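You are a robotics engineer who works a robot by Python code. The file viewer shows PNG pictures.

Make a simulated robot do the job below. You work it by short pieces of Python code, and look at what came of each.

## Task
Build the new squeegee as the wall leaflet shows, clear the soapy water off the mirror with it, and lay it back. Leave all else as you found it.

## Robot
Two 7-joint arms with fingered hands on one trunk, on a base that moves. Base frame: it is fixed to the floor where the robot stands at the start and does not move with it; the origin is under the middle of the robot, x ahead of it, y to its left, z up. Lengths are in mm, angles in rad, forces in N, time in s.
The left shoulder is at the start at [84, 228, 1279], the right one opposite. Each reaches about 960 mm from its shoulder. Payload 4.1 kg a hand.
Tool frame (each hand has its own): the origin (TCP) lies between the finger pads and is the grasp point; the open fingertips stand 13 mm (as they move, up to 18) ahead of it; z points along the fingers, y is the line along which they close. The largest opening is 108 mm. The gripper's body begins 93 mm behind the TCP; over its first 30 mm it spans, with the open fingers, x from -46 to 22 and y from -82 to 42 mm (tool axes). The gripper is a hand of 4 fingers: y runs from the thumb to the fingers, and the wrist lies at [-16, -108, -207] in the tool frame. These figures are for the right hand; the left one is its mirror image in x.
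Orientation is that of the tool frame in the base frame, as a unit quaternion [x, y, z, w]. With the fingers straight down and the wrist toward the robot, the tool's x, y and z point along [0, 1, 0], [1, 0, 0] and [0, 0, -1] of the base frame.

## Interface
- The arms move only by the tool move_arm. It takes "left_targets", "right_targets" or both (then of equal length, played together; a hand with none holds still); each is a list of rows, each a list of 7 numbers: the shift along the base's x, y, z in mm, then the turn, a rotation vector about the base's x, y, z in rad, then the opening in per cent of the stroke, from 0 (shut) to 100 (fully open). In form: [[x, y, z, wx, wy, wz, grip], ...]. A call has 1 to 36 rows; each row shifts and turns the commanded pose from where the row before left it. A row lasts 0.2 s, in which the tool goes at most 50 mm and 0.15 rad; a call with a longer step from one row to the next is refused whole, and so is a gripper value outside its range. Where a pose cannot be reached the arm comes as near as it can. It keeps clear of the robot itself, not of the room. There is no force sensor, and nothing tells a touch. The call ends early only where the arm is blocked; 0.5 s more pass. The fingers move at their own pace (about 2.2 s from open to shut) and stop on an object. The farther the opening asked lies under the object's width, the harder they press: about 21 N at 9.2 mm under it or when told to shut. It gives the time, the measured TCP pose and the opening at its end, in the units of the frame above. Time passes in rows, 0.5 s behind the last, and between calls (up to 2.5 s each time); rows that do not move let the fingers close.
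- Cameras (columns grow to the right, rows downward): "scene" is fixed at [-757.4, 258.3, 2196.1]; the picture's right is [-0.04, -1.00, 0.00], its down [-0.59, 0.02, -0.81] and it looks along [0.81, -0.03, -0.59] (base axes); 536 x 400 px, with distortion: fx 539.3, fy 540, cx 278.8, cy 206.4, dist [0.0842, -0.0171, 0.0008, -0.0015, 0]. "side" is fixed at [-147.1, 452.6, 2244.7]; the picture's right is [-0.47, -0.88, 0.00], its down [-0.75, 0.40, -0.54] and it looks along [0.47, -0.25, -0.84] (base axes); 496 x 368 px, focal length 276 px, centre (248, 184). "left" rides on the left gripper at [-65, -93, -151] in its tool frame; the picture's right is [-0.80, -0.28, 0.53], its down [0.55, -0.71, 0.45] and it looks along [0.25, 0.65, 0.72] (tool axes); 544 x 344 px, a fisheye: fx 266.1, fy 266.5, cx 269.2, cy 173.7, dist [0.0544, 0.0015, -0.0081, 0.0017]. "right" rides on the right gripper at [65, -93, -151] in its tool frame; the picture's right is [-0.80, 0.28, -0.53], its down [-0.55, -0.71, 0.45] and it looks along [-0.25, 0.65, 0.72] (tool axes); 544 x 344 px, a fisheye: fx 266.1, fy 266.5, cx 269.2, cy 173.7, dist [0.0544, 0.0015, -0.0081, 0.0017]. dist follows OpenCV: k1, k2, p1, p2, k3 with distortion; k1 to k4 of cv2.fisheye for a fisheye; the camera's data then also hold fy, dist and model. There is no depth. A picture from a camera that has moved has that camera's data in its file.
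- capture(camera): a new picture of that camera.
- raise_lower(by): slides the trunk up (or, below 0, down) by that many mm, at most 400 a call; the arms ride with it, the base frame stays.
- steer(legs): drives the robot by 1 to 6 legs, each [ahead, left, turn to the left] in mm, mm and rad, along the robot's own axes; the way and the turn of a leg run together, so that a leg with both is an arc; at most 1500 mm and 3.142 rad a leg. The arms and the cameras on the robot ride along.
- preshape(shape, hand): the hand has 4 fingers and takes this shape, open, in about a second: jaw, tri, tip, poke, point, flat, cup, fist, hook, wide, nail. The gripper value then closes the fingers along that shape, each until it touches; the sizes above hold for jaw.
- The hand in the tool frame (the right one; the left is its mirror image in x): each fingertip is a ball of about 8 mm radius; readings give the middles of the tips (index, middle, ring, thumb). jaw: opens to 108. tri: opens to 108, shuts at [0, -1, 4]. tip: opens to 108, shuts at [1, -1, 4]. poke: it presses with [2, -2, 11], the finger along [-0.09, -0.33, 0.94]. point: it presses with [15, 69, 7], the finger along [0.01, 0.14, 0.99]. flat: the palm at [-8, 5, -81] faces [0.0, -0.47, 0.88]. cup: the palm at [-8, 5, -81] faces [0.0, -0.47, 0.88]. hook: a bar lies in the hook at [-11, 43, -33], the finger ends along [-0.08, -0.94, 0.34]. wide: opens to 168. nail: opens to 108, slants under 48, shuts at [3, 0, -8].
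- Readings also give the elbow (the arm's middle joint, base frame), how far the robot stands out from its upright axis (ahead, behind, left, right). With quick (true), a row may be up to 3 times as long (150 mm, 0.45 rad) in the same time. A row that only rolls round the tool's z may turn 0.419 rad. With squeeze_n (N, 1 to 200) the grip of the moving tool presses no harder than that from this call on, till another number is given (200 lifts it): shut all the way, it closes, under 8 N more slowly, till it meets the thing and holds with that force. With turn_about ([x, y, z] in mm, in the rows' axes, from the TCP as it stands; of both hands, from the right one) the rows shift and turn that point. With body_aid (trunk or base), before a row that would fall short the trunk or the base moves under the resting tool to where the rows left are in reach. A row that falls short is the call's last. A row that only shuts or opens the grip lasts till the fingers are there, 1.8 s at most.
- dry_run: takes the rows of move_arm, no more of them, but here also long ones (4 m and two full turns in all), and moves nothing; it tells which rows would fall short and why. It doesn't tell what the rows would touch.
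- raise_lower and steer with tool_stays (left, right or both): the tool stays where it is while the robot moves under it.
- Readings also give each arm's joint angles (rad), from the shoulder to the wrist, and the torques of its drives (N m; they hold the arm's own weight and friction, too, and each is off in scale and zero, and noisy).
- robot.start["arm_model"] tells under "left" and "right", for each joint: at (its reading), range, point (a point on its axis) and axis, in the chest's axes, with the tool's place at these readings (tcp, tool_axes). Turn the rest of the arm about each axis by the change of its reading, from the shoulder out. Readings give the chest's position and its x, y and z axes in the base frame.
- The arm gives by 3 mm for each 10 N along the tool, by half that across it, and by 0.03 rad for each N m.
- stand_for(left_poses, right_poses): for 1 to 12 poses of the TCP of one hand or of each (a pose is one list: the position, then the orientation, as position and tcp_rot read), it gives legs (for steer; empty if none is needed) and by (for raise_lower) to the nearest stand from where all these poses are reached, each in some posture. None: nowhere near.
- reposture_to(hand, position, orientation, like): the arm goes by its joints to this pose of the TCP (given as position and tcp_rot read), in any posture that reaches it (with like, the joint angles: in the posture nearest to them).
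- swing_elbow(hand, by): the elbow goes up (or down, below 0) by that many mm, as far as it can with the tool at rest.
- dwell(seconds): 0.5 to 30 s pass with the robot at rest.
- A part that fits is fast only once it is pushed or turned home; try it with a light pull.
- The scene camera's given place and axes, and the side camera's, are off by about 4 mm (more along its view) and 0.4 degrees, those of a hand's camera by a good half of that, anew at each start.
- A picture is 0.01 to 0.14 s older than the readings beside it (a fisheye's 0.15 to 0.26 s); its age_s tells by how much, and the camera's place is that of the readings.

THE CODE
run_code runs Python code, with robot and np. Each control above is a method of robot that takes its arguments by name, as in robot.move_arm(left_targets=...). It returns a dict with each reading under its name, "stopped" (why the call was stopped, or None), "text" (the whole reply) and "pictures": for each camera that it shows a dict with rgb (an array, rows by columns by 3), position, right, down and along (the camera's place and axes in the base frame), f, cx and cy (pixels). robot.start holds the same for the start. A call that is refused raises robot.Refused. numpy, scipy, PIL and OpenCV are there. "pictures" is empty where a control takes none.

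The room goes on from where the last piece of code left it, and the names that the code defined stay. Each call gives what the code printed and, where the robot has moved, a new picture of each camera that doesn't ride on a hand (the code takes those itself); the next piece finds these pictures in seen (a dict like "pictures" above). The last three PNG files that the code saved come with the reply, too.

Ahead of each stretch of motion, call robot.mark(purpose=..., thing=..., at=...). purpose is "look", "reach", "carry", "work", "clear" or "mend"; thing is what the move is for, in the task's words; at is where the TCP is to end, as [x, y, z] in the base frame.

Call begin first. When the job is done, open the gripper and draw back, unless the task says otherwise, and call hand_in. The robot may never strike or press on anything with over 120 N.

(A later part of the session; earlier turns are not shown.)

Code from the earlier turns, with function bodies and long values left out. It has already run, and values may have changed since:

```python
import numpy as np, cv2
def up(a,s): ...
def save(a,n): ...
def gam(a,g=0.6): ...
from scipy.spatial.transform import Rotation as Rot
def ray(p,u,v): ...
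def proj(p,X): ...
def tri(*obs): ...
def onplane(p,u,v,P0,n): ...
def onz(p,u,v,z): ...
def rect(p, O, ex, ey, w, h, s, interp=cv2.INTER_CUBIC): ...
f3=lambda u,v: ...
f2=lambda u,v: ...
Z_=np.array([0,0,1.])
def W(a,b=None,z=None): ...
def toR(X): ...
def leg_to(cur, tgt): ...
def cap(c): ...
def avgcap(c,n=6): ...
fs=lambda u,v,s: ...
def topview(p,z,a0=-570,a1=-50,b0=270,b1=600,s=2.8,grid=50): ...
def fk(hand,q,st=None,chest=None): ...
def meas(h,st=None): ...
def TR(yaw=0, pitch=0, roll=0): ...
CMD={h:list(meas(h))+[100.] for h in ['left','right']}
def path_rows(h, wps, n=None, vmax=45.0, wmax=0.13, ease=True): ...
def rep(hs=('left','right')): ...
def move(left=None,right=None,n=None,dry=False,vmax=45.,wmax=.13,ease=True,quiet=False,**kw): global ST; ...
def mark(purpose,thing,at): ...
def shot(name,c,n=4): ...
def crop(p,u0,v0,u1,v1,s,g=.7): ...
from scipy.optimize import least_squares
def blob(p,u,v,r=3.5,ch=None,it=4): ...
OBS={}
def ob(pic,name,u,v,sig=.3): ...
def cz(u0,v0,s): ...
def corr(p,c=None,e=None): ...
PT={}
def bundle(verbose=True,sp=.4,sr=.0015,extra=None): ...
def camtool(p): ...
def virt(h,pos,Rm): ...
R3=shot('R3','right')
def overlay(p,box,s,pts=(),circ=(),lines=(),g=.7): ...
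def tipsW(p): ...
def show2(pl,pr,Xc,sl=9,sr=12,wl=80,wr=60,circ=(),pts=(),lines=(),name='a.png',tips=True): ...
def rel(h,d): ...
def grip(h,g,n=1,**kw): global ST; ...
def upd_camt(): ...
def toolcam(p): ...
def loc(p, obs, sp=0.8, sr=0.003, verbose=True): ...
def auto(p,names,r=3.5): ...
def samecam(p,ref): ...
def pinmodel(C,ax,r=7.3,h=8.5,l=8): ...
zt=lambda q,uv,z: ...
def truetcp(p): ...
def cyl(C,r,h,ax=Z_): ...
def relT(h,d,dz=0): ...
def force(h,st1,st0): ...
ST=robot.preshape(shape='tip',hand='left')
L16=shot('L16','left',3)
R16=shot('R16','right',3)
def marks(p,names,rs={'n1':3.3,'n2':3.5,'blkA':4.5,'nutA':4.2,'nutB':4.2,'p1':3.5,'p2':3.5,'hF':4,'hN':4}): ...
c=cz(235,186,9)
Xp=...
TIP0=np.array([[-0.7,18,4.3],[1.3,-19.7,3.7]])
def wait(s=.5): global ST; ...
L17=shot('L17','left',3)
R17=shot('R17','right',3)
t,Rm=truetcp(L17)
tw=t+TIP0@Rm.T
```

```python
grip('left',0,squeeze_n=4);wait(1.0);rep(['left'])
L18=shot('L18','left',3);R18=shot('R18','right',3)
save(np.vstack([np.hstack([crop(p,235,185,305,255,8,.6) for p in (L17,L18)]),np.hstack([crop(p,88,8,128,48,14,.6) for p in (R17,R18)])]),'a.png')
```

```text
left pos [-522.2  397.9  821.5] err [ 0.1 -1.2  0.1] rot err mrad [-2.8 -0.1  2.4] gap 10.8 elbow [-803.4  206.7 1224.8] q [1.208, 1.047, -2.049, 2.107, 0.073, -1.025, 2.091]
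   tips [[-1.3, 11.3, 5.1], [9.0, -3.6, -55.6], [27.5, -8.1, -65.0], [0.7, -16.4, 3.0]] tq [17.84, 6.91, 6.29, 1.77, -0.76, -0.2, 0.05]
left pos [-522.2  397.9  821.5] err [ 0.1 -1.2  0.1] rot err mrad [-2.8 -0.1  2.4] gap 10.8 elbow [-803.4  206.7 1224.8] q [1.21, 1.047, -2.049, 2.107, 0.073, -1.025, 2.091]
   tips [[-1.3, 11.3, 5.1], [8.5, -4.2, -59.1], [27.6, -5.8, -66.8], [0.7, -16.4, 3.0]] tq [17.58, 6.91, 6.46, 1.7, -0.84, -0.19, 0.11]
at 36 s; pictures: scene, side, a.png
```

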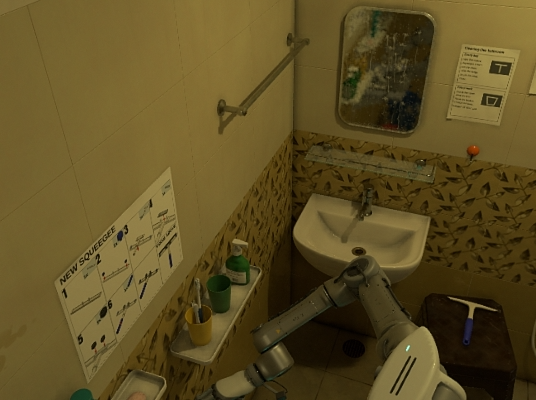

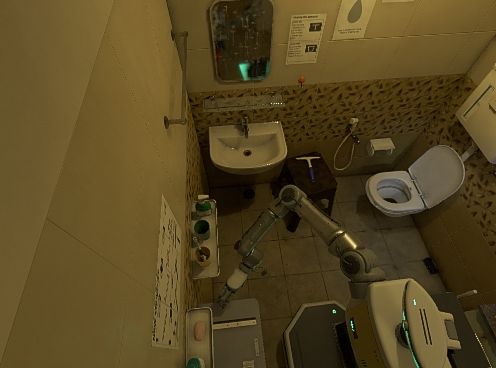

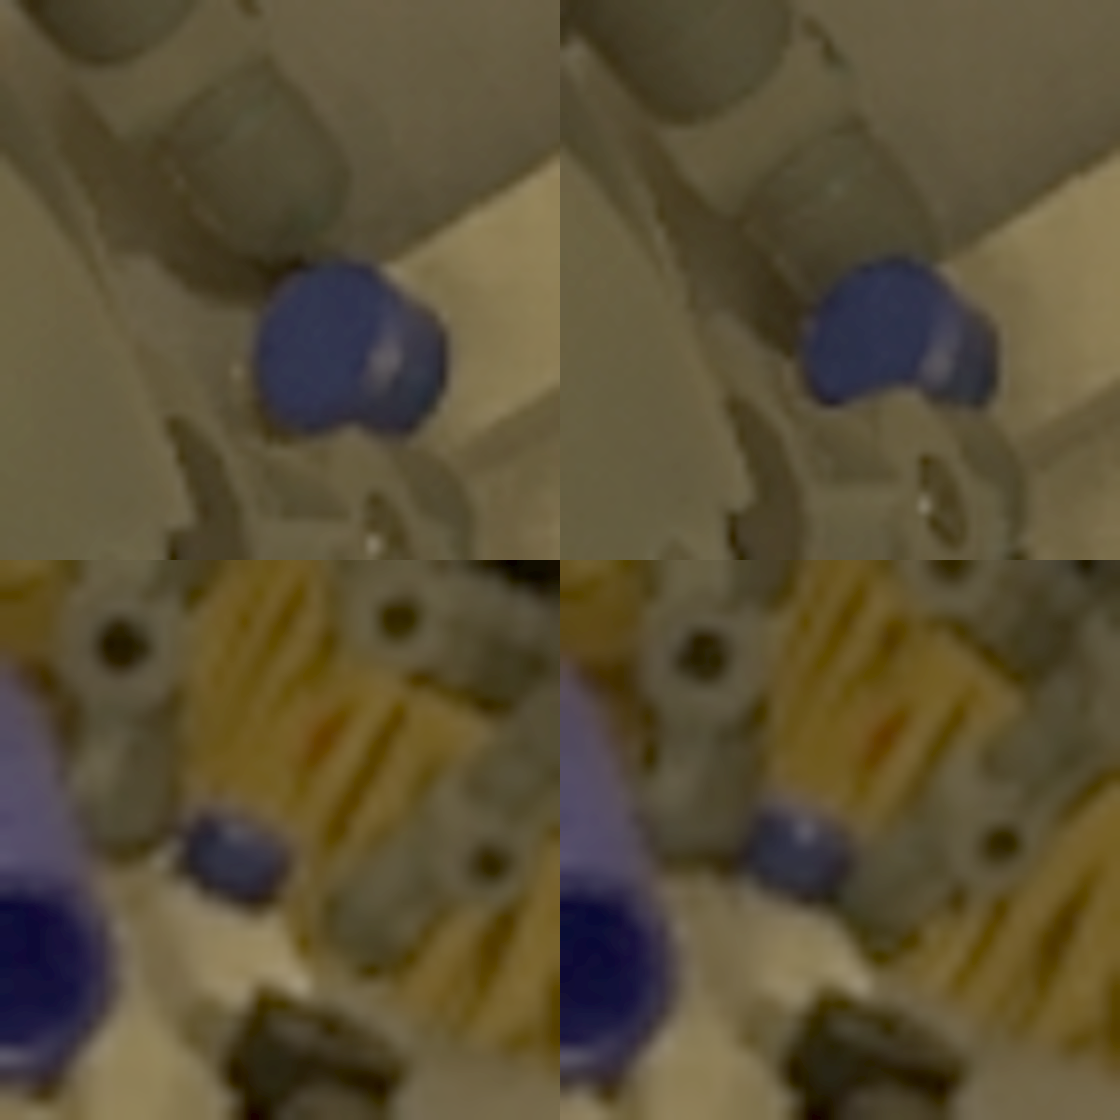

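```python
mark('carry','second blue pin',PT['hF'])
move([(rel('left',[0,0,1.5]),None,0)],n=2);wait(.8);rep(['left'])
L19=shot('L19','left',3);R19=shot('R19','right',3)
save(np.vstack([np.hstack([crop(p,235,185,305,255,8,.6) for p in (L18,L19)]),np.hstack([crop(p,88,8,128,48,14,.6) for p in (R18,R19)])]),'a.png')
```

```text
rows 2 clock 37.0
left pos [-522.5  399.1  822. ] err [-0.1 -0.  -0.9] rot err mrad [ 1.5 -1.3  2.4] gap 10.7 elbow [-802.7  208.1 1227.6] q [1.21, 1.049, -2.049, 2.108, 0.073, -1.025, 2.089]
   tips [[-1.3, 11.3, 5.1], [8.5, -4.2, -59.1], [27.6, -5.8, -66.8], [0.4, -16.9, 3.0]] tq [17.15, 7.74, 6.74, 1.99, -0.95, -0.4, 0.09]
left pos [-522.6  399.   821.9] err [-0.2 -0.1 -1. ] rot err mrad [ 1.5 -1.3  2.4] gap 10.7 elbow [-802.2  206.7 1224.1] q [1.21, 1.049, -2.049, 2.108, 0.072, -1.025, 2.091]
   tips [[-1.3, 11.3, 5.1], [8.5, -4.2, -59.1], [27.6, -5.8, -66.8], [0.4, -16.9, 3.0]] tq [17.71, 7.19, 6.46, 1.88, -0.86, -0.3, 0.06]
at 38 s; pictures: scene, side, a.png
```

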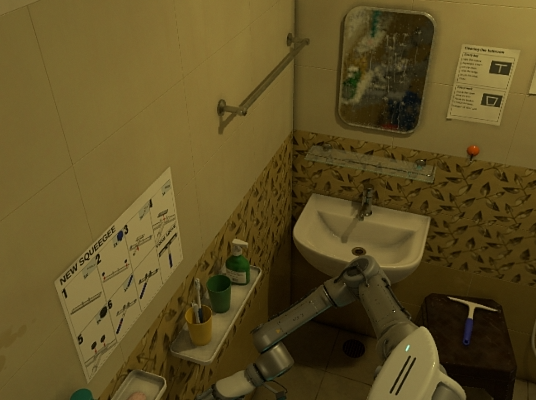

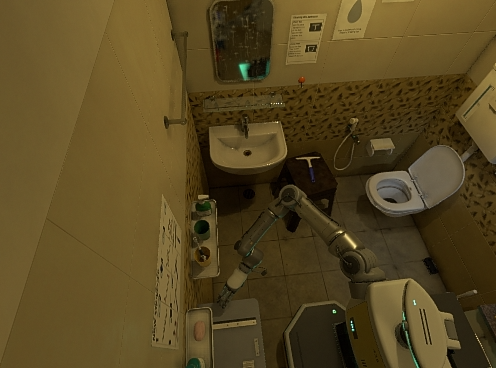

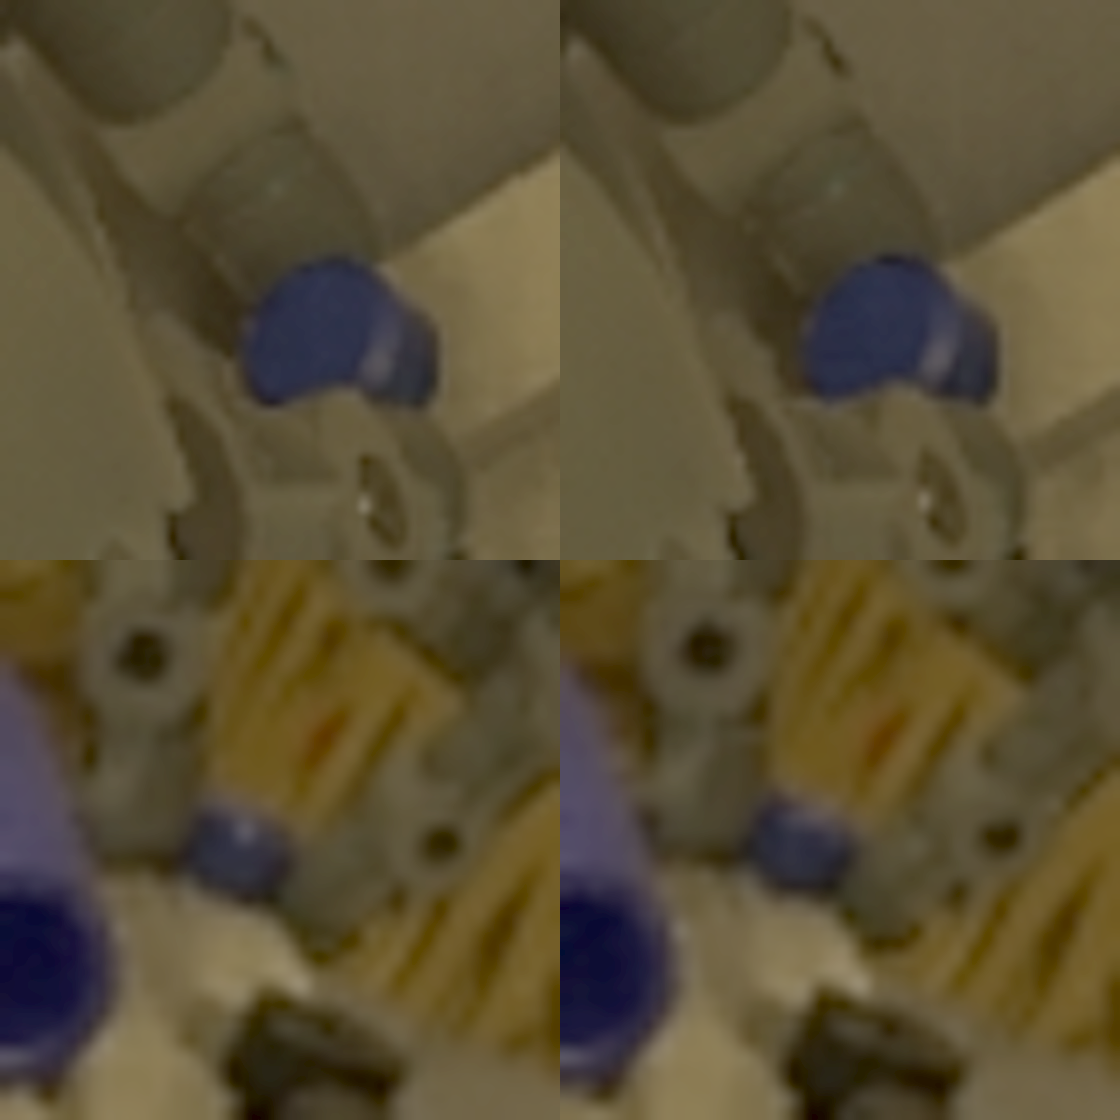

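```python
move([(rel('left',[0,0,16]),None,0)],n=4);wait(.5)
L20=shot('L20','left',3);R20=shot('R20','right',3)
save(np.vstack([np.hstack([crop(p,235,185,305,255,8,.6) for p in (L19,L20)]),np.hstack([crop(p,88,0,128,40,14,.6) for p in (R19,R20)])]),'a.png')
```

```text
rows 4 clock 39.0
left pos [-523.4  399.5  839.1] err [-1.   0.4  0.2] rot err mrad [ 1.5 -1.3  2.4] gap 10.8 elbow [-807.4  206.  1237.7] q [1.234, 1.073, -2.042, 2.147, 0.099, -1.035, 2.068]
   tips [[-1.3, 11.3, 5.1], [8.5, -4.2, -59.1], [27.6, -5.8, -66.8], [0.4, -16.9, 3.0]] tq [18.01, 7.24, 6.68, 1.99, -0.84, -0.16, 0.05]
at 39 s; pictures: scene, side, a.png
```

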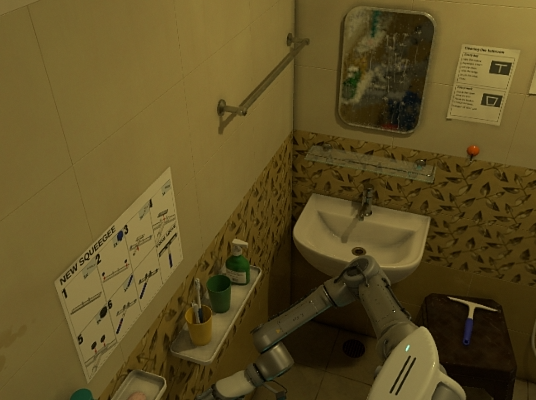

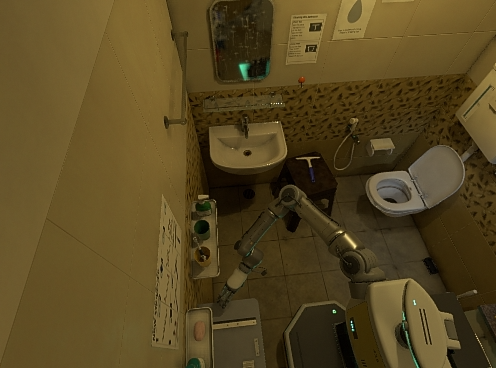

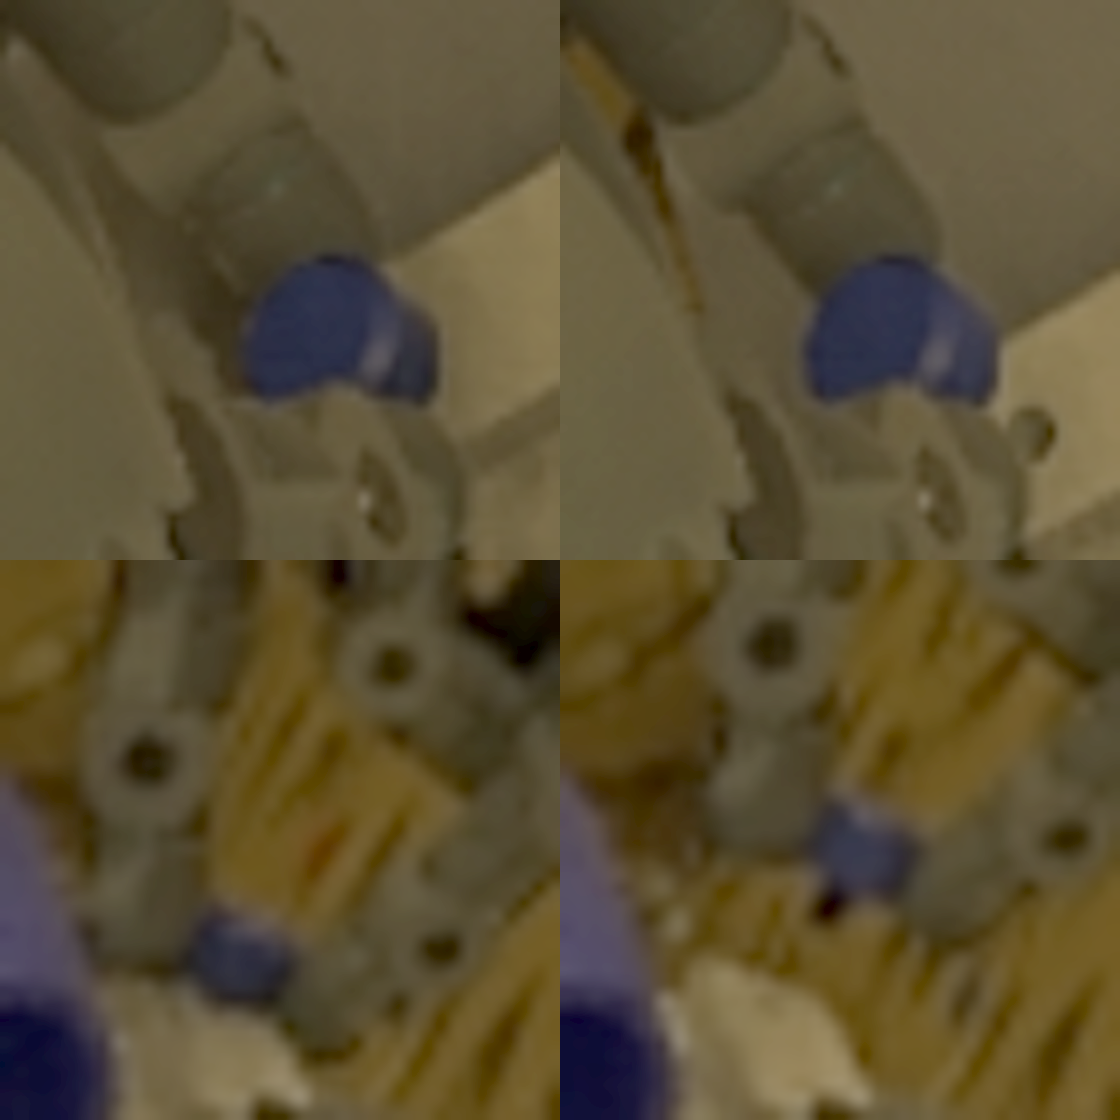

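```python
RP=TR(-15,-2.5)
move([(W(-490,410,862),None,0),(W(-200,510,858),RP,0),(W(-168.3,521.5,836),RP,0)],vmax=36);wait(.5)
L21=shot('L21','left',4);R21=shot('R21','right',4)
save(np.hstack([crop(L21,240,185,330,275,8,.6),crop(R21,215,120,275,180,12,.6)]),'a.png')
save(up(gam(L21['rgb']),2.5),'b.png');save(up(gam(R21['rgb']),2.5),'c.png')
```

```text
rows 13 clock 42.8
left pos [-167.4  523.1  835.6] err [ 0.9  1.6 -0.4] rot err mrad [0.5 2.  1.1] gap 9.5 elbow [-505.2  314.8 1195.8] q [1.449, 0.239, -1.897, 1.429, 0.623, -0.902, 1.799]
   tips [[-1.0, 11.2, 5.2], [8.5, -4.2, -59.1], [27.6, -5.8, -66.8], [0.4, -16.9, 3.0]] tq [23.15, 5.74, 8.08, -1.4, -0.97, -0.09, 0.12]
at 43 s; pictures: scene, side, a.png, b.png, c.png
```

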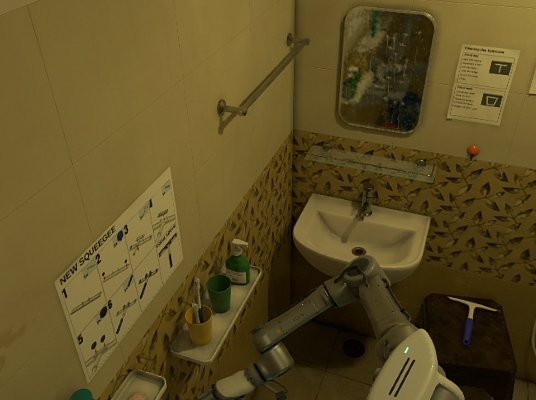

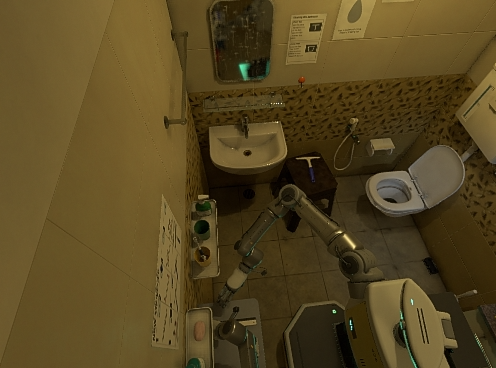

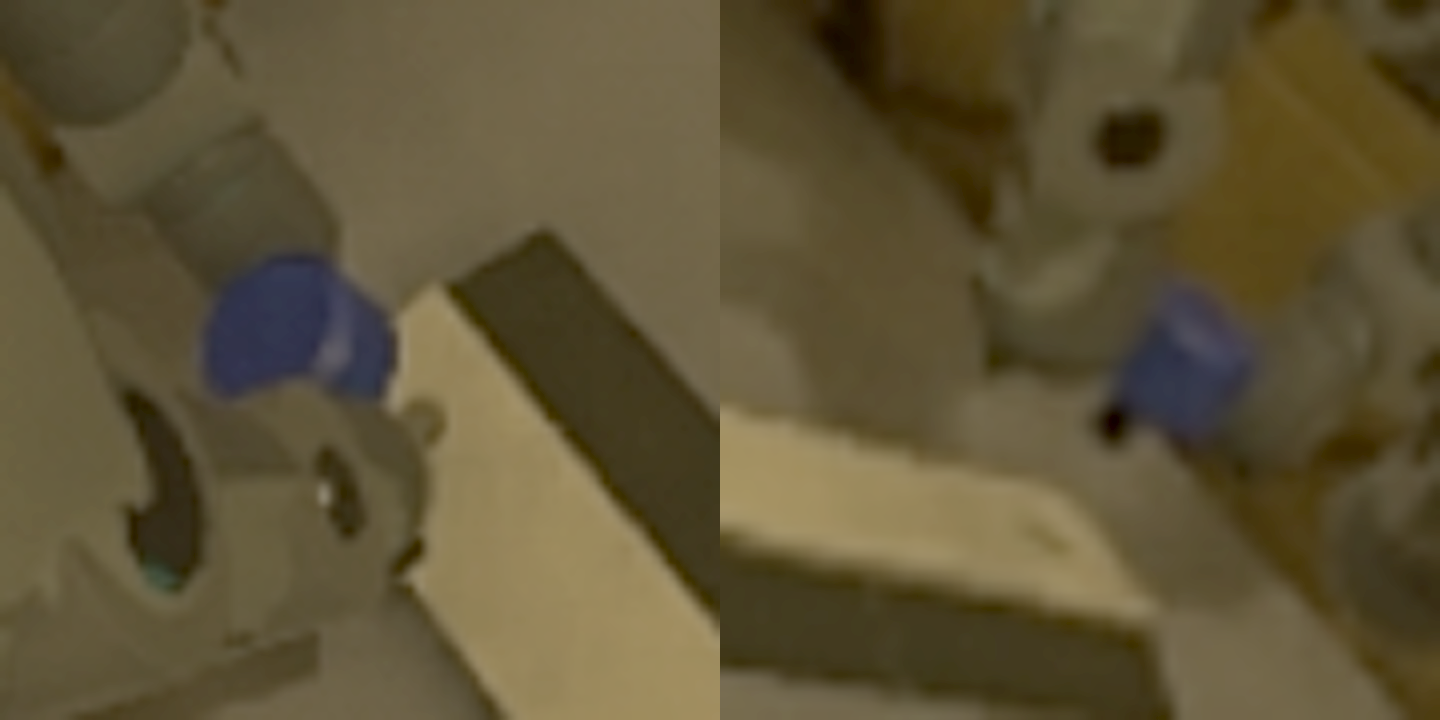

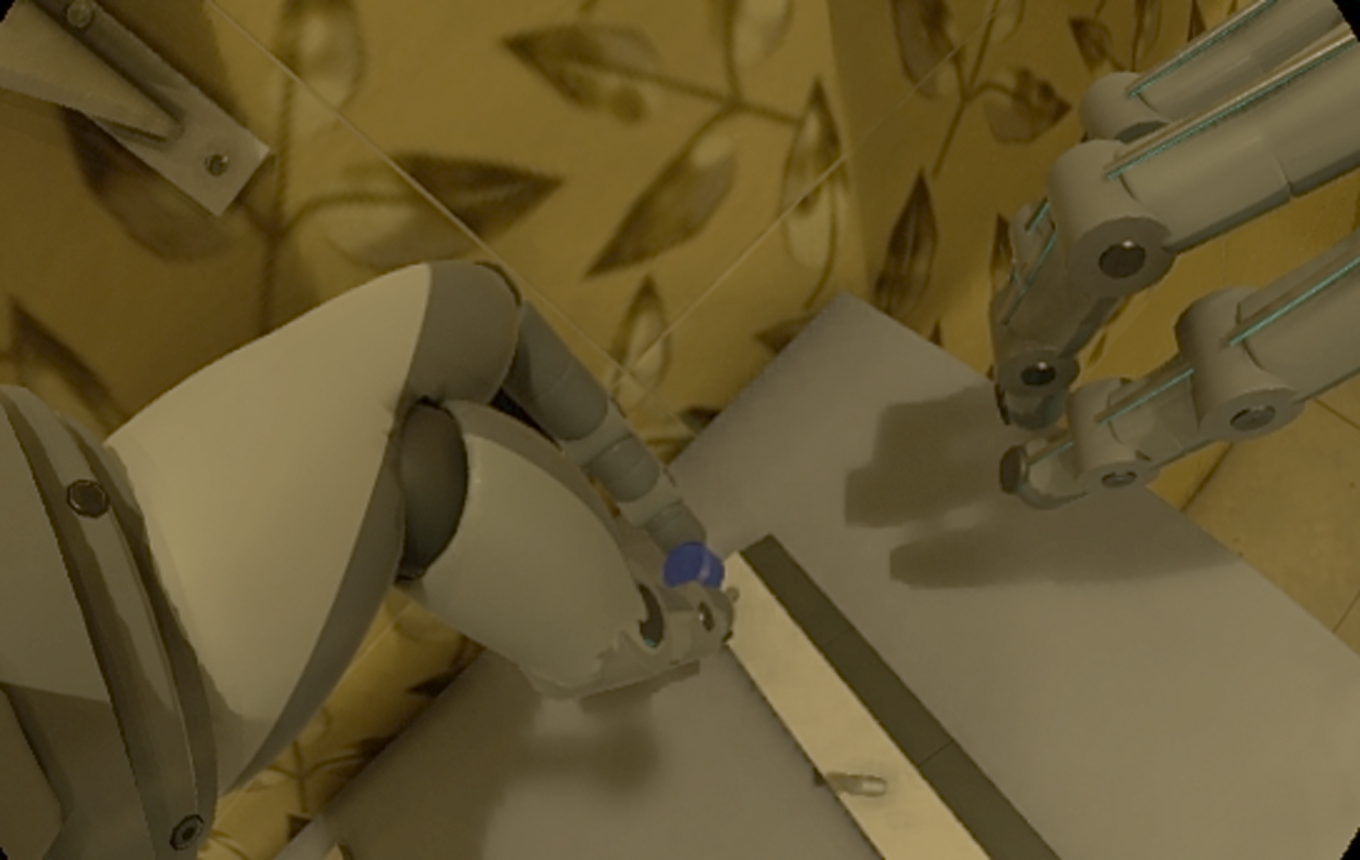

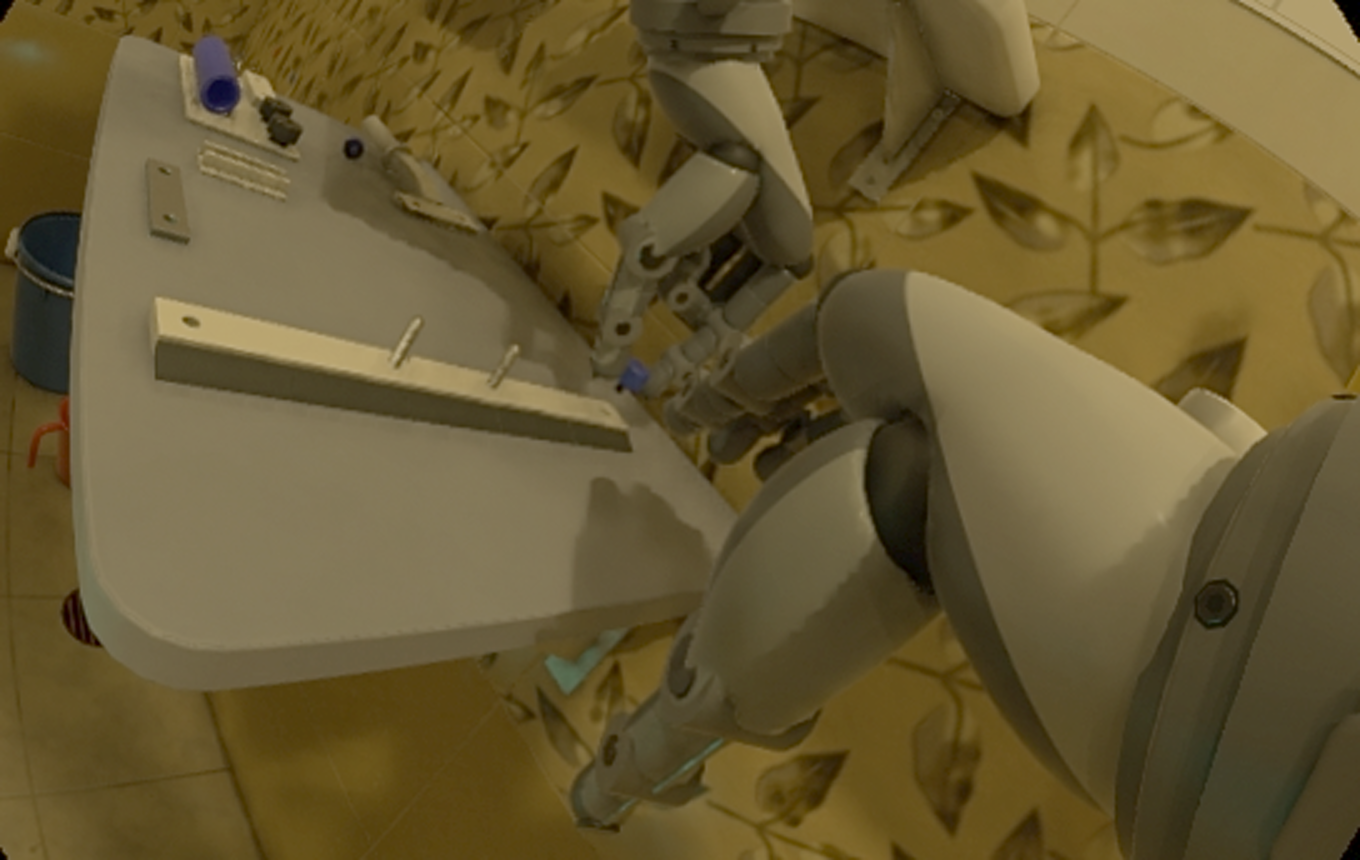

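```python
def rays_grid(q,box,ss=3):
    u0,v0,u1,v1=box
    us=u0-.5+(np.arange((u1-u0)*ss)+.5)/ss;vs=v0-.5+(np.arange((v1-v0)*ss)+.5)/ss
    x,y=np.meshgrid((us-q['cx'])/q['f'],(vs-q['cy'])/q['fy']);td=np.hypot(x,y);th=td.copy();k=q['dist']
    for _ in range(8):
        th-=(th*(1+k[0]*th**2+k[1]*th**4+k[2]*th**6+k[3]*th**8)-td)/(1+3*k[0]*th**2+5*k[1]*th**4+7*k[2]*th**6+9*k[3]*th**8)
    s=np.sin(th)/np.maximum(td,1e-9)
    return (x*s)[...,None]*q['right']+(y*s)[...,None]*q['down']+np.cos(th)[...,None]*q['along']
def sil_cyl(q,parts,box,ss=8,blur=.9):
    # parts: list of lists of circles (C,r,ax); each part is convex
    u0,v0,u1,v1=box;m=np.zeros(((v1-v0)*ss,(u1-u0)*ss),np.uint8);t=np.linspace(0,2*np.pi,40,endpoint=False)
    for circs in parts:
        P=[]
        for C,r_,ax in circs:
            e1=np.cross(ax,[.3,.5,.11]);e1/=np.linalg.norm(e1);e2=np.cross(ax,e1);P.append(C+r_*(np.cos(t)[:,None]*e1+np.sin(t)[:,None]*e2))
        uv=((proj(q,np.vstack(P))-[u0,v0]+.5)*ss-.5)*16
        cv2.fillConvexPoly(m,cv2.convexHull(uv.round().astype(np.int32)),255,cv2.LINE_AA,4)
    m=cv2.GaussianBlur(m.astype(np.float32)/255,(0,0),blur*ss)
    return cv2.resize(m,(u1-u0,v1-v0),interpolation=cv2.INTER_AREA)
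def pinparts(T,ax,r=7.2,h=9,l=7.5):
    # T: middle of the head's top, ax: toward the shank
    return [[(T,r-.8,ax),(T+ax*.8,r,ax),(T+ax*h,r,ax)],[(T+ax*h,2,ax),(T+ax*(h+l-1),2,ax),(T+ax*(h+l),1.2,ax)]]
def blueness(p,box):
    u0,v0,u1,v1=box;g=p['rgb'][v0:v1,u0:u1].astype(float)
    return (g[...,2]-g[...,0])/(g.sum(2)/3+8)
def track(p,ref,refname,names,w=7):
    o={};g0=cv2.cvtColor(ref['rgb'],cv2.COLOR_RGB2GRAY);g1=cv2.cvtColor(p['rgb'],cv2.COLOR_RGB2GRAY)
    g1=np.clip(g1*(g0.mean()/g1.mean()),0,255).astype(np.uint8)
    a=np.array([OBS[(refname,k)][:2] for k in names],np.float32)
    b,st,err=cv2.calcOpticalFlowPyrLK(g0,g1,a,None,winSize=(2*w+1,2*w+1),maxLevel=1)
    return {k:tuple(x) for k,x,s in zip(names,b,st) if s}
o=track(R21,R3,'R3',['hN','bNL','bNR','lipN','lipF','p1','p2','sNbase','sNtop','trayNR','nutA']);print({k:np.array(v)-OBS[('R3',k)][:2] for k,v in o.items()});loc(R21,o)
cl=cz(240,185,8);cr=cz(215-60,120,12)
loc(L21,{'hF':cl(420,425),'bFR':cl(443,282),'lipF':cl(545,229),'tabFR':fs(843,291,2.5),'sFtop':fs(880,787,2.5)})
ql=corr(L21);qr=corr(R21)
print('hole',toR(tri((ql,*cl(420,425)),(qr,*cr(1047,538)))[0]),toR(PT['hF']))
bl=(258,210,296,242);br=(240,138,266,163)
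save(np.hstack([cv2.resize(np.clip((blueness(p,b)+.6)*170,0,255),(600,540),interpolation=cv2.INTER_NEAREST) for p,b in ((L21,bl),(R21,br))]),'a.png')
```

```text
{'hN': array([ 0. , -0.9]), 'bNL': array([-0. , -0.9]), 'bNR': array([-0. , -0.9]), 'lipN': array([-0. , -1.2]), 'lipF': array([0.4, 0.8]), 'p1': array([0.1, 0.2]), 'p2': array([-0.2, -0.4]), 'sNbase': array([ 0.1, -0.3]), 'sNtop': array([-0.2, -0. ]), 'trayNR': array([0.3, 0.6]), 'nutA': array([0.1, 0.6])}
loc [ 0.   1.4 -1.2] [7.6 4.9 0.5] res [-0.1  0.1  0.1  0.1 -0.1 -0.1  0.1  0.2 -0.4 -0.3 -0.3 -0.4  0.2 -0.
 -0.1  0.2  0.3 -0.1  0.3  0.5  0.1 -0.3]
loc [ 0.9  1.3 -0.9] [-2.7 -0.8 -7.8] res [ 0.7 -0.1 -0.1 -0.2  1.4  0.3 -0.   0.  -8.4 -0.1]
hole [-168.6  522.5  809. ] [-168.1  521.8  809.2]
at 43 s; pictures: a.png
```

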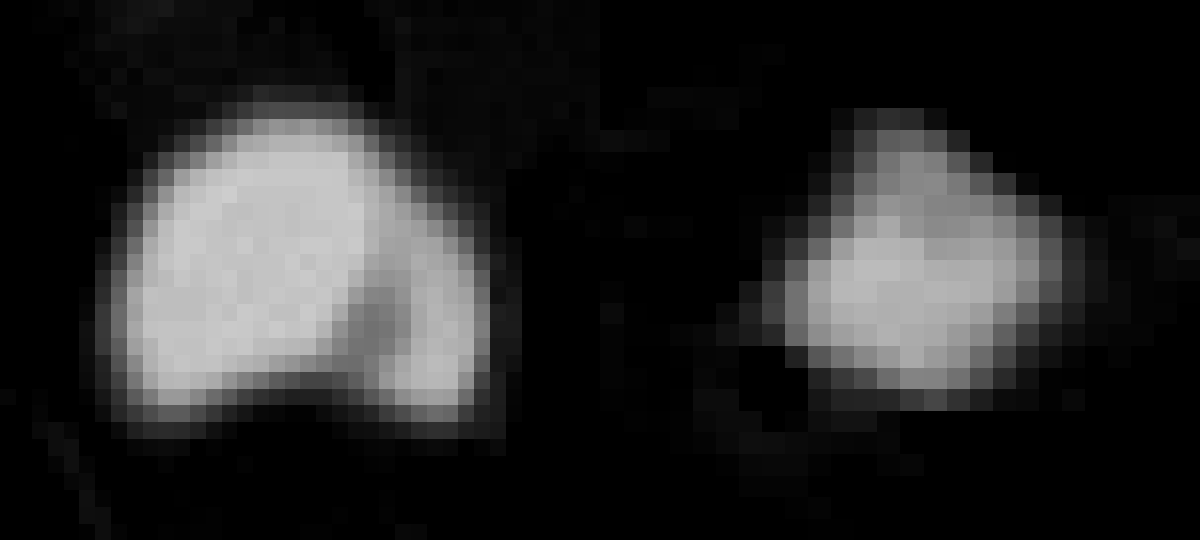

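```python
loc(L21,{'hF':cl(420,425),'bFR':cl(443,282),'lipF':cl(545,229),'tabFR':fs(843,291,2.5),'sFbase':fs(876,787,2.5)})
ql=corr(L21)
H=tri((ql,*cl(420,425)),(qr,*cr(1047,538)))[0];print('hole',toR(H))
def polymask(box,polys):
    u0,v0,u1,v1=box;m=np.ones((v1-v0,u1-u0),np.float32)
    for P_ in polys: cv2.fillPoly(m,[((np.array(P_)-[u0,v0])*16).round().astype(np.int32)],0,8,4)
    return m
def fitpin(views,T0,ax0,pts=(),r=7.2,h=9):
    e1=np.cross(ax0,[.1,1,.05]);e1/=np.linalg.norm(e1);e2=np.cross(ax0,e1)
    def un(x):
        ax=ax0+x[3]*e1+x[4]*e2;return T0+x[:3],ax/np.linalg.norm(ax)
    data=[]
    for p,q,box,polys in views:
        b=blueness(p,box);hi=np.percentile(b,92);lo=np.median(b[b<(hi+np.percentile(b,10))/2]);a=np.clip((b-(lo+hi)/2)/(hi-lo)*1.5+.5,0,1)
        data.append((q,box,a,polymask(box,polys)))
    def res(x):
        T,ax=un(x);R_=[]
        for q,box,a,w in data: R_.append(((sil_cyl(q,pinparts(T,ax,r,h)[:1],box,blur=.7)-a)*w).ravel()/.25)
        for q,uv,d,sg in pts: R_.append((proj(q,T+ax*d)-uv)/sg)
        return np.concatenate(R_)
    s=least_squares(res,np.zeros(5)+1e-3,diff_step=None,jac=lambda x:np.stack([(res(x+dx)-res(x-dx))/(2*dx.max()) for dx in np.diag([.2,.2,.2,.02,.02])],1),x_scale=[1,1,1,.1,.1])
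    T,ax=un(s.x);print('cost',round(s.cost,1),'top',toR(T),'axis',np.round(toR(ax),3).tolist(),'tip',toR(T+ax*(h+7.5)));return T,ax
thumbL=[cl(195,385),cl(240,385),cl(300,365),cl(345,385),cl(420,385),cl(450,480),cl(150,480)]
thumbR=[cr(1200,270),cr(1100,410),cr(1000,400),cr(1000,270)]
T,ax=fitpin([(L21,ql,bl,[thumbL]),(R21,qr,br,[thumbR,[cr(1080,390),cr(1150,410),cr(1130,460),cr(1080,460)]])],H+[0,0,26.5],-Z_,pts=[(qr,np.array(cr(1113,424)),14.5,.2)])
circ=sum(pinparts(T,ax),[])+[(H,2.5,Z_)]
save(np.hstack([overlay(L21,(255,200,305,250),14,circ=circ,g=.6),overlay(R21,(232,132,272,172),17,circ=circ,g=.6)[np.clip(np.arange(700),0,679)]]),'a.png')
t,Rm=truetcp(L21);print('tcp',toR(t),'pin top in tool',Rm.T@(T-t),(Rm.T@ax).round(3).tolist())
```

```text
loc [ 1.5 -0.4  0.3] [-0.3  1.5  1.6] res [-0.2 -0.5 -0.9 -0.5  0.5  0.1 -0.   0.4  0.6  0.2]
hole [-168.   521.5  809.3]
cost 28.2 top [-167.3  521.1  837.8] axis [-0.122, 0.007, -0.993] tip [-169.3  521.3  821.5]
tcp [-167.1  520.5  836.3] pin top in tool [ 0.3  0.6 -1.5] [0.119, -0.068, 0.991]
at 43 s; pictures: a.png
```

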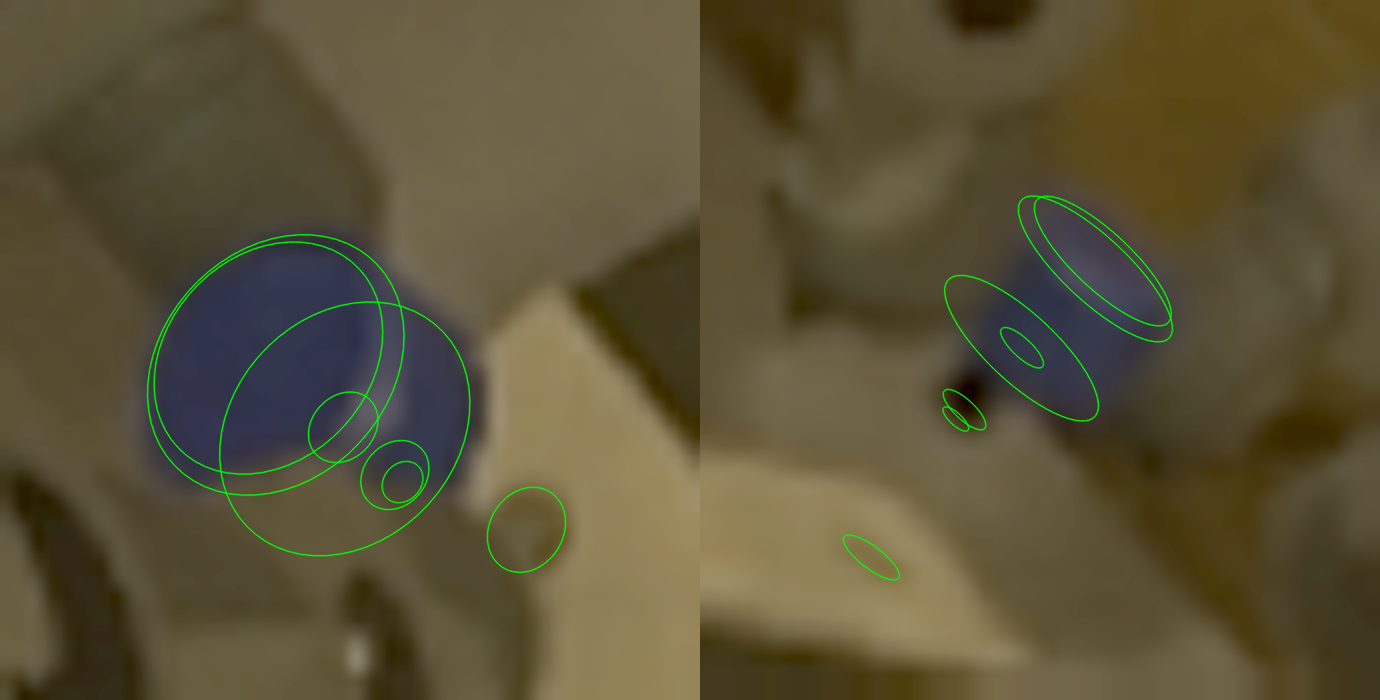

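```python
def rot_to(a,b):
    v=np.cross(a,b);s=np.linalg.norm(v)
    return np.eye(3) if s<1e-9 else Rot.from_rotvec(v/s*np.arctan2(s,a@b)).as_matrix()
def servo(h,tcp_true,pt,target,Rd=np.eye(3)):
    # new command so that point pt (riding with the hand) goes to target, with extra turn Rd
    newt=target+Rd@(tcp_true-pt)
    return CMD[h][0]+(newt-tcp_true),Rd@CMD[h][1]
p_,R_=servo('left',t,T+ax*16.5,H+[0,0,2.5],rot_to(ax,-Z_))
move([(p_,R_,0)],n=3);wait(.5)
L22=shot('L22','left',4);R22=shot('R22','right',4)
save(np.hstack([crop(L22,240,185,330,275,8,.6),crop(R22,215,130,275,190,12,.6)]),'a.png')
```

```text
rows 3 clock 44.3
left pos [-167.8  522.1  826.3] err [ 1.   0.3 -0.2] rot err mrad [3.  7.6 1.9] gap 9.5 elbow [-530.5  311.8 1170.6] q [1.37, 0.286, -1.857, 1.433, 0.499, -0.824, 1.866]
   tips [[-1.0, 11.2, 5.2], [8.5, -4.2, -59.1], [27.6, -5.8, -66.8], [0.4, -16.9, 3.0]] tq [23.15, 5.03, 8.39, -0.8, -0.94, 0.11, 0.12]
at 45 s; pictures: scene, side, a.png
```

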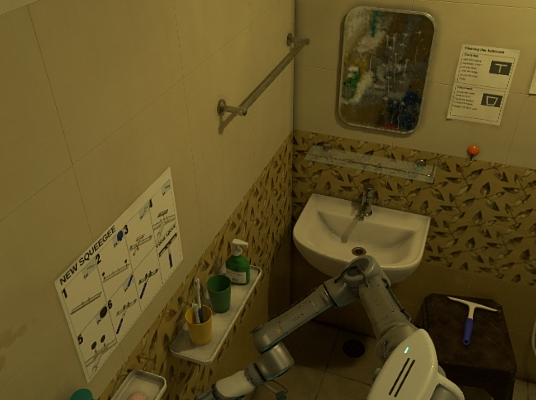

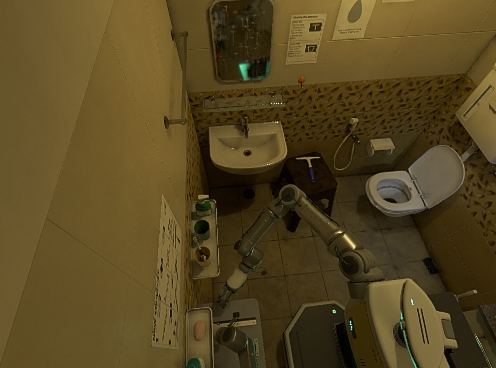

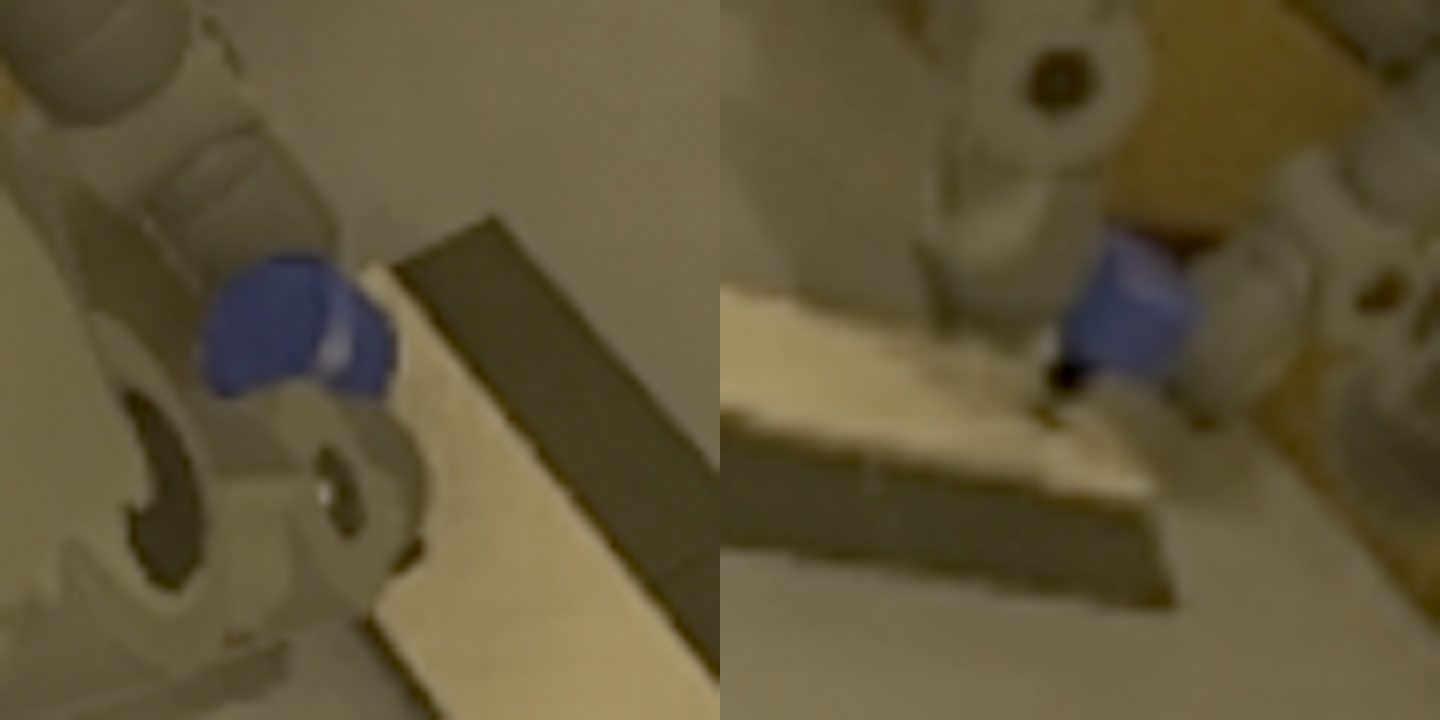

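```python
for k,uv in {'bFR':cl(443,282),'lipF':cl(545,229),'tabFR':fs(843,291,2.5),'sFbase':fs(876,787,2.5)}.items():
    PT[k+'_']=onz(ql,*uv,PT[k][2])
def lk(p,ref,uvs,guess=None,w=8,lv=2):
    g0=cv2.cvtColor(ref['rgb'],cv2.COLOR_RGB2GRAY);g1=cv2.cvtColor(p['rgb'],cv2.COLOR_RGB2GRAY)
    g1=np.clip(g1*(g0.mean()/g1.mean()),0,255).astype(np.uint8)
    a=np.array(uvs,np.float32);b=a.copy() if guess is None else np.array(guess,np.float32)
    b,st,err=cv2.calcOpticalFlowPyrLK(g0,g1,a,b,winSize=(2*w+1,2*w+1),maxLevel=0 if guess is not None else lv,flags=cv2.OPTFLOW_USE_INITIAL_FLOW)
    return b
def locref(p,ref,names,w=6,**kw):
    X=np.array([PT[k] for k in names]);b=lk(p,ref,proj(corr(ref),X),proj(corr(p),X),w=w)
    loc(p,dict(zip(names,b)),**kw);return b
b=locref(L22,L21,['lipF_','tabFR_','sFbase_']);print(b,cl(496,214),cl(388,262))
loc(L22,{'lipF_':b[0],'tabFR_':b[1],'sFbase_':b[2],'bFR_':cl(388,262)})
ql2=corr(L22);R22=samecam(R22,R21);cr2=cz(215-60,130,12)
thumbR2=[cr2(1125,215),cr2(1045,350),cr2(950,350),cr2(950,215)]
T2,ax2=fitpin([(L22,ql2,bl,[thumbL]),(R22,qr,(236,143,262,168),[thumbR2,[cr2(1035,345),cr2(1100,365),cr2(1080,420),cr2(1030,420)]])],H+[0,0,19],-Z_,pts=[(qr,np.array(cr2(1068,375)),14.5,.2)])
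print('hole',toR(H),'tip-hole',toR(T2+16.5*ax2-H))
t2,Rm2=truetcp(L22);print('rigid',toR(t2+Rm2@Rm.T@(T+ax*16.5-t)-H))
```

```text
loc [ 1.1 -1.2  1.1] [ 0.6 -1.8 -4.7] res [ 0.2 -0.1  0.  -0.2 -0.1  0.1]
[[300.9 211.4]
 [334.7 119.7]
 [344.2 314.4]] (301.5625, 211.3125) (288.0625, 217.3125)
loc [ 1.2 -1.1  1.2] [ 0.4 -1.1 -4.8] res [ 0.3  0.  -0.  -0.1 -0.1  0.2 -0.  -0.4]
cost 42.0 top [-168.   520.2  828.7] axis [-0.007, 0.055, -0.998] tip [-168.1  521.1  812.3]
hole [-168.   521.5  809.3] tip-hole [-0.1 -0.4  2.9]
rigid [-0.2 -0.5  2.2]
at 45 s; pictures: none, as the robot has not moved
```

```python
mark('work','second blue pin into the bar',CMD['left'][0]-[0,0,9])
move([(rel('left',[0.1,0.4,-1]),None,0),(rel('left',[0.1,0.4,-8]),None,0)],vmax=2);wait(.5)
L23=shot('L23','left',4);R23=shot('R23','right',4)
print('F',force('left',L23['st'],L22['st']))
save(np.hstack([crop(L23,240,185,330,275,8,.6),crop(R23,215,130,275,190,12,.6)]),'a.png')
```

```text
rows 6 clock 46.2
left pos [-168.9  522.9  823.4] err [-0.2  0.7  4.9] rot err mrad [1.2 5.5 1.7] gap 9.8 elbow [-530.4  308.7 1167.9] q [1.36, 0.281, -1.857, 1.417, 0.492, -0.817, 1.862]
   tips [[-1.0, 11.8, 4.6], [8.5, -4.2, -59.1], [27.6, -5.8, -66.8], [0.6, -15.5, 3.0]] tq [19.06, 2.72, 5.48, -0.33, -0.02, 0.37, 0.02]
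F [-2.1 -0.7  8.6]
at 47 s; pictures: scene, side, a.png
```

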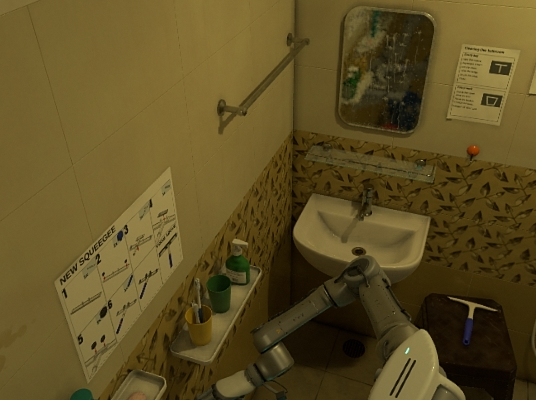

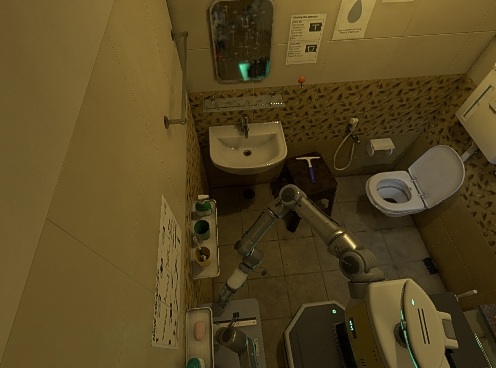

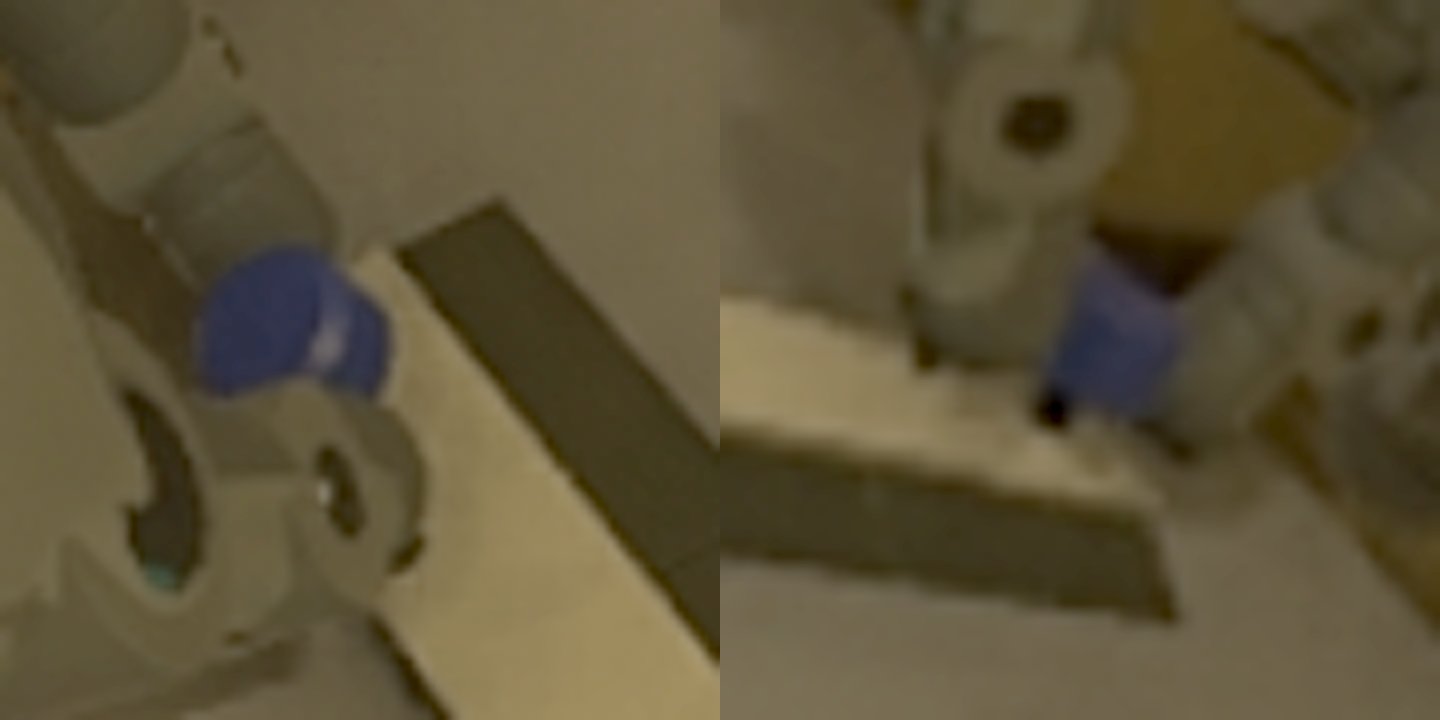

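```python
b=locref(L23,L22,['lipF_','tabFR_','sFbase_'],sp=1.5,sr=.008)
ql3=corr(L23)
R23=samecam(R23,R21);R23['e']=R23['e'].copy()
o=track(R23,R3,'R3',['hN','bNL','bNR','lipN','lipF','p1','p2','sNbase','sNtop','trayNR','nutA']);loc(R23,o,sp=2,sr=.01);qr3=corr(R23)
thumbR3=[cr2(1105,235),cr2(1025,380),cr2(950,380),cr2(950,235)]
T3,ax3=fitpin([(L23,ql3,bl,[thumbL]),(R23,qr3,(235,145,261,170),[thumbR3,[cr2(1020,380),cr2(1080,400),cr2(1070,450),cr2(1020,450)]])],H+[0,0,17],-Z_,pts=[(qr3,np.array(cr2(1050,410)),14.5,.3)])
print('hole',toR(H),'tip-hole',toR(T3+16.5*ax3-H))
t3,Rm3=truetcp(L23);print(toR(t3),toR(t2),1e3*toR(Rot.from_matrix(Rm3@Rm2.T).as_rotvec()))
circ=sum(pinparts(T3,ax3),[])+[(H,2.5,Z_)]
save(np.hstack([overlay(L23,(255,200,305,250),14,circ=circ,g=.6),overlay(R23,(225,140,265,180),17,circ=circ,g=.6)[np.clip(np.arange(700),0,679)]]),'a.png')
save(np.hstack([crop(R22,225,140,265,180,17,.6),crop(R23,225,140,265,180,17,.6)]),'b.png')
```

```text
loc [0.7 0.2 0.3] [-0.1 -0.3 -9.9] res [-0.8  0.3  0.5 -0.1  0.1 -0.2]
loc [-0.7  2.8 -1. ] [6.8 5.5 7.6] res [ 0.   0.   0.1  0.1  0.  -0.  -0.   0.1 -0.5 -0.3 -0.3 -0.4 -0.3 -0.1
 -0.   0.2  0.4 -0.1  0.8  0.9  0.1  0. ]
cost 49.8 top [-168.7  521.8  825.2] axis [-0.021, 0.081, -0.997] tip [-169.   523.1  808.7]
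hole [-168.   521.5  809.3] tip-hole [-1.   1.6 -0.6]
[-168.7  522.4  821.4] [-167.9  520.3  826.5] [ 0.   3.3 -5.7]
at 47 s; pictures: a.png, b.png
```

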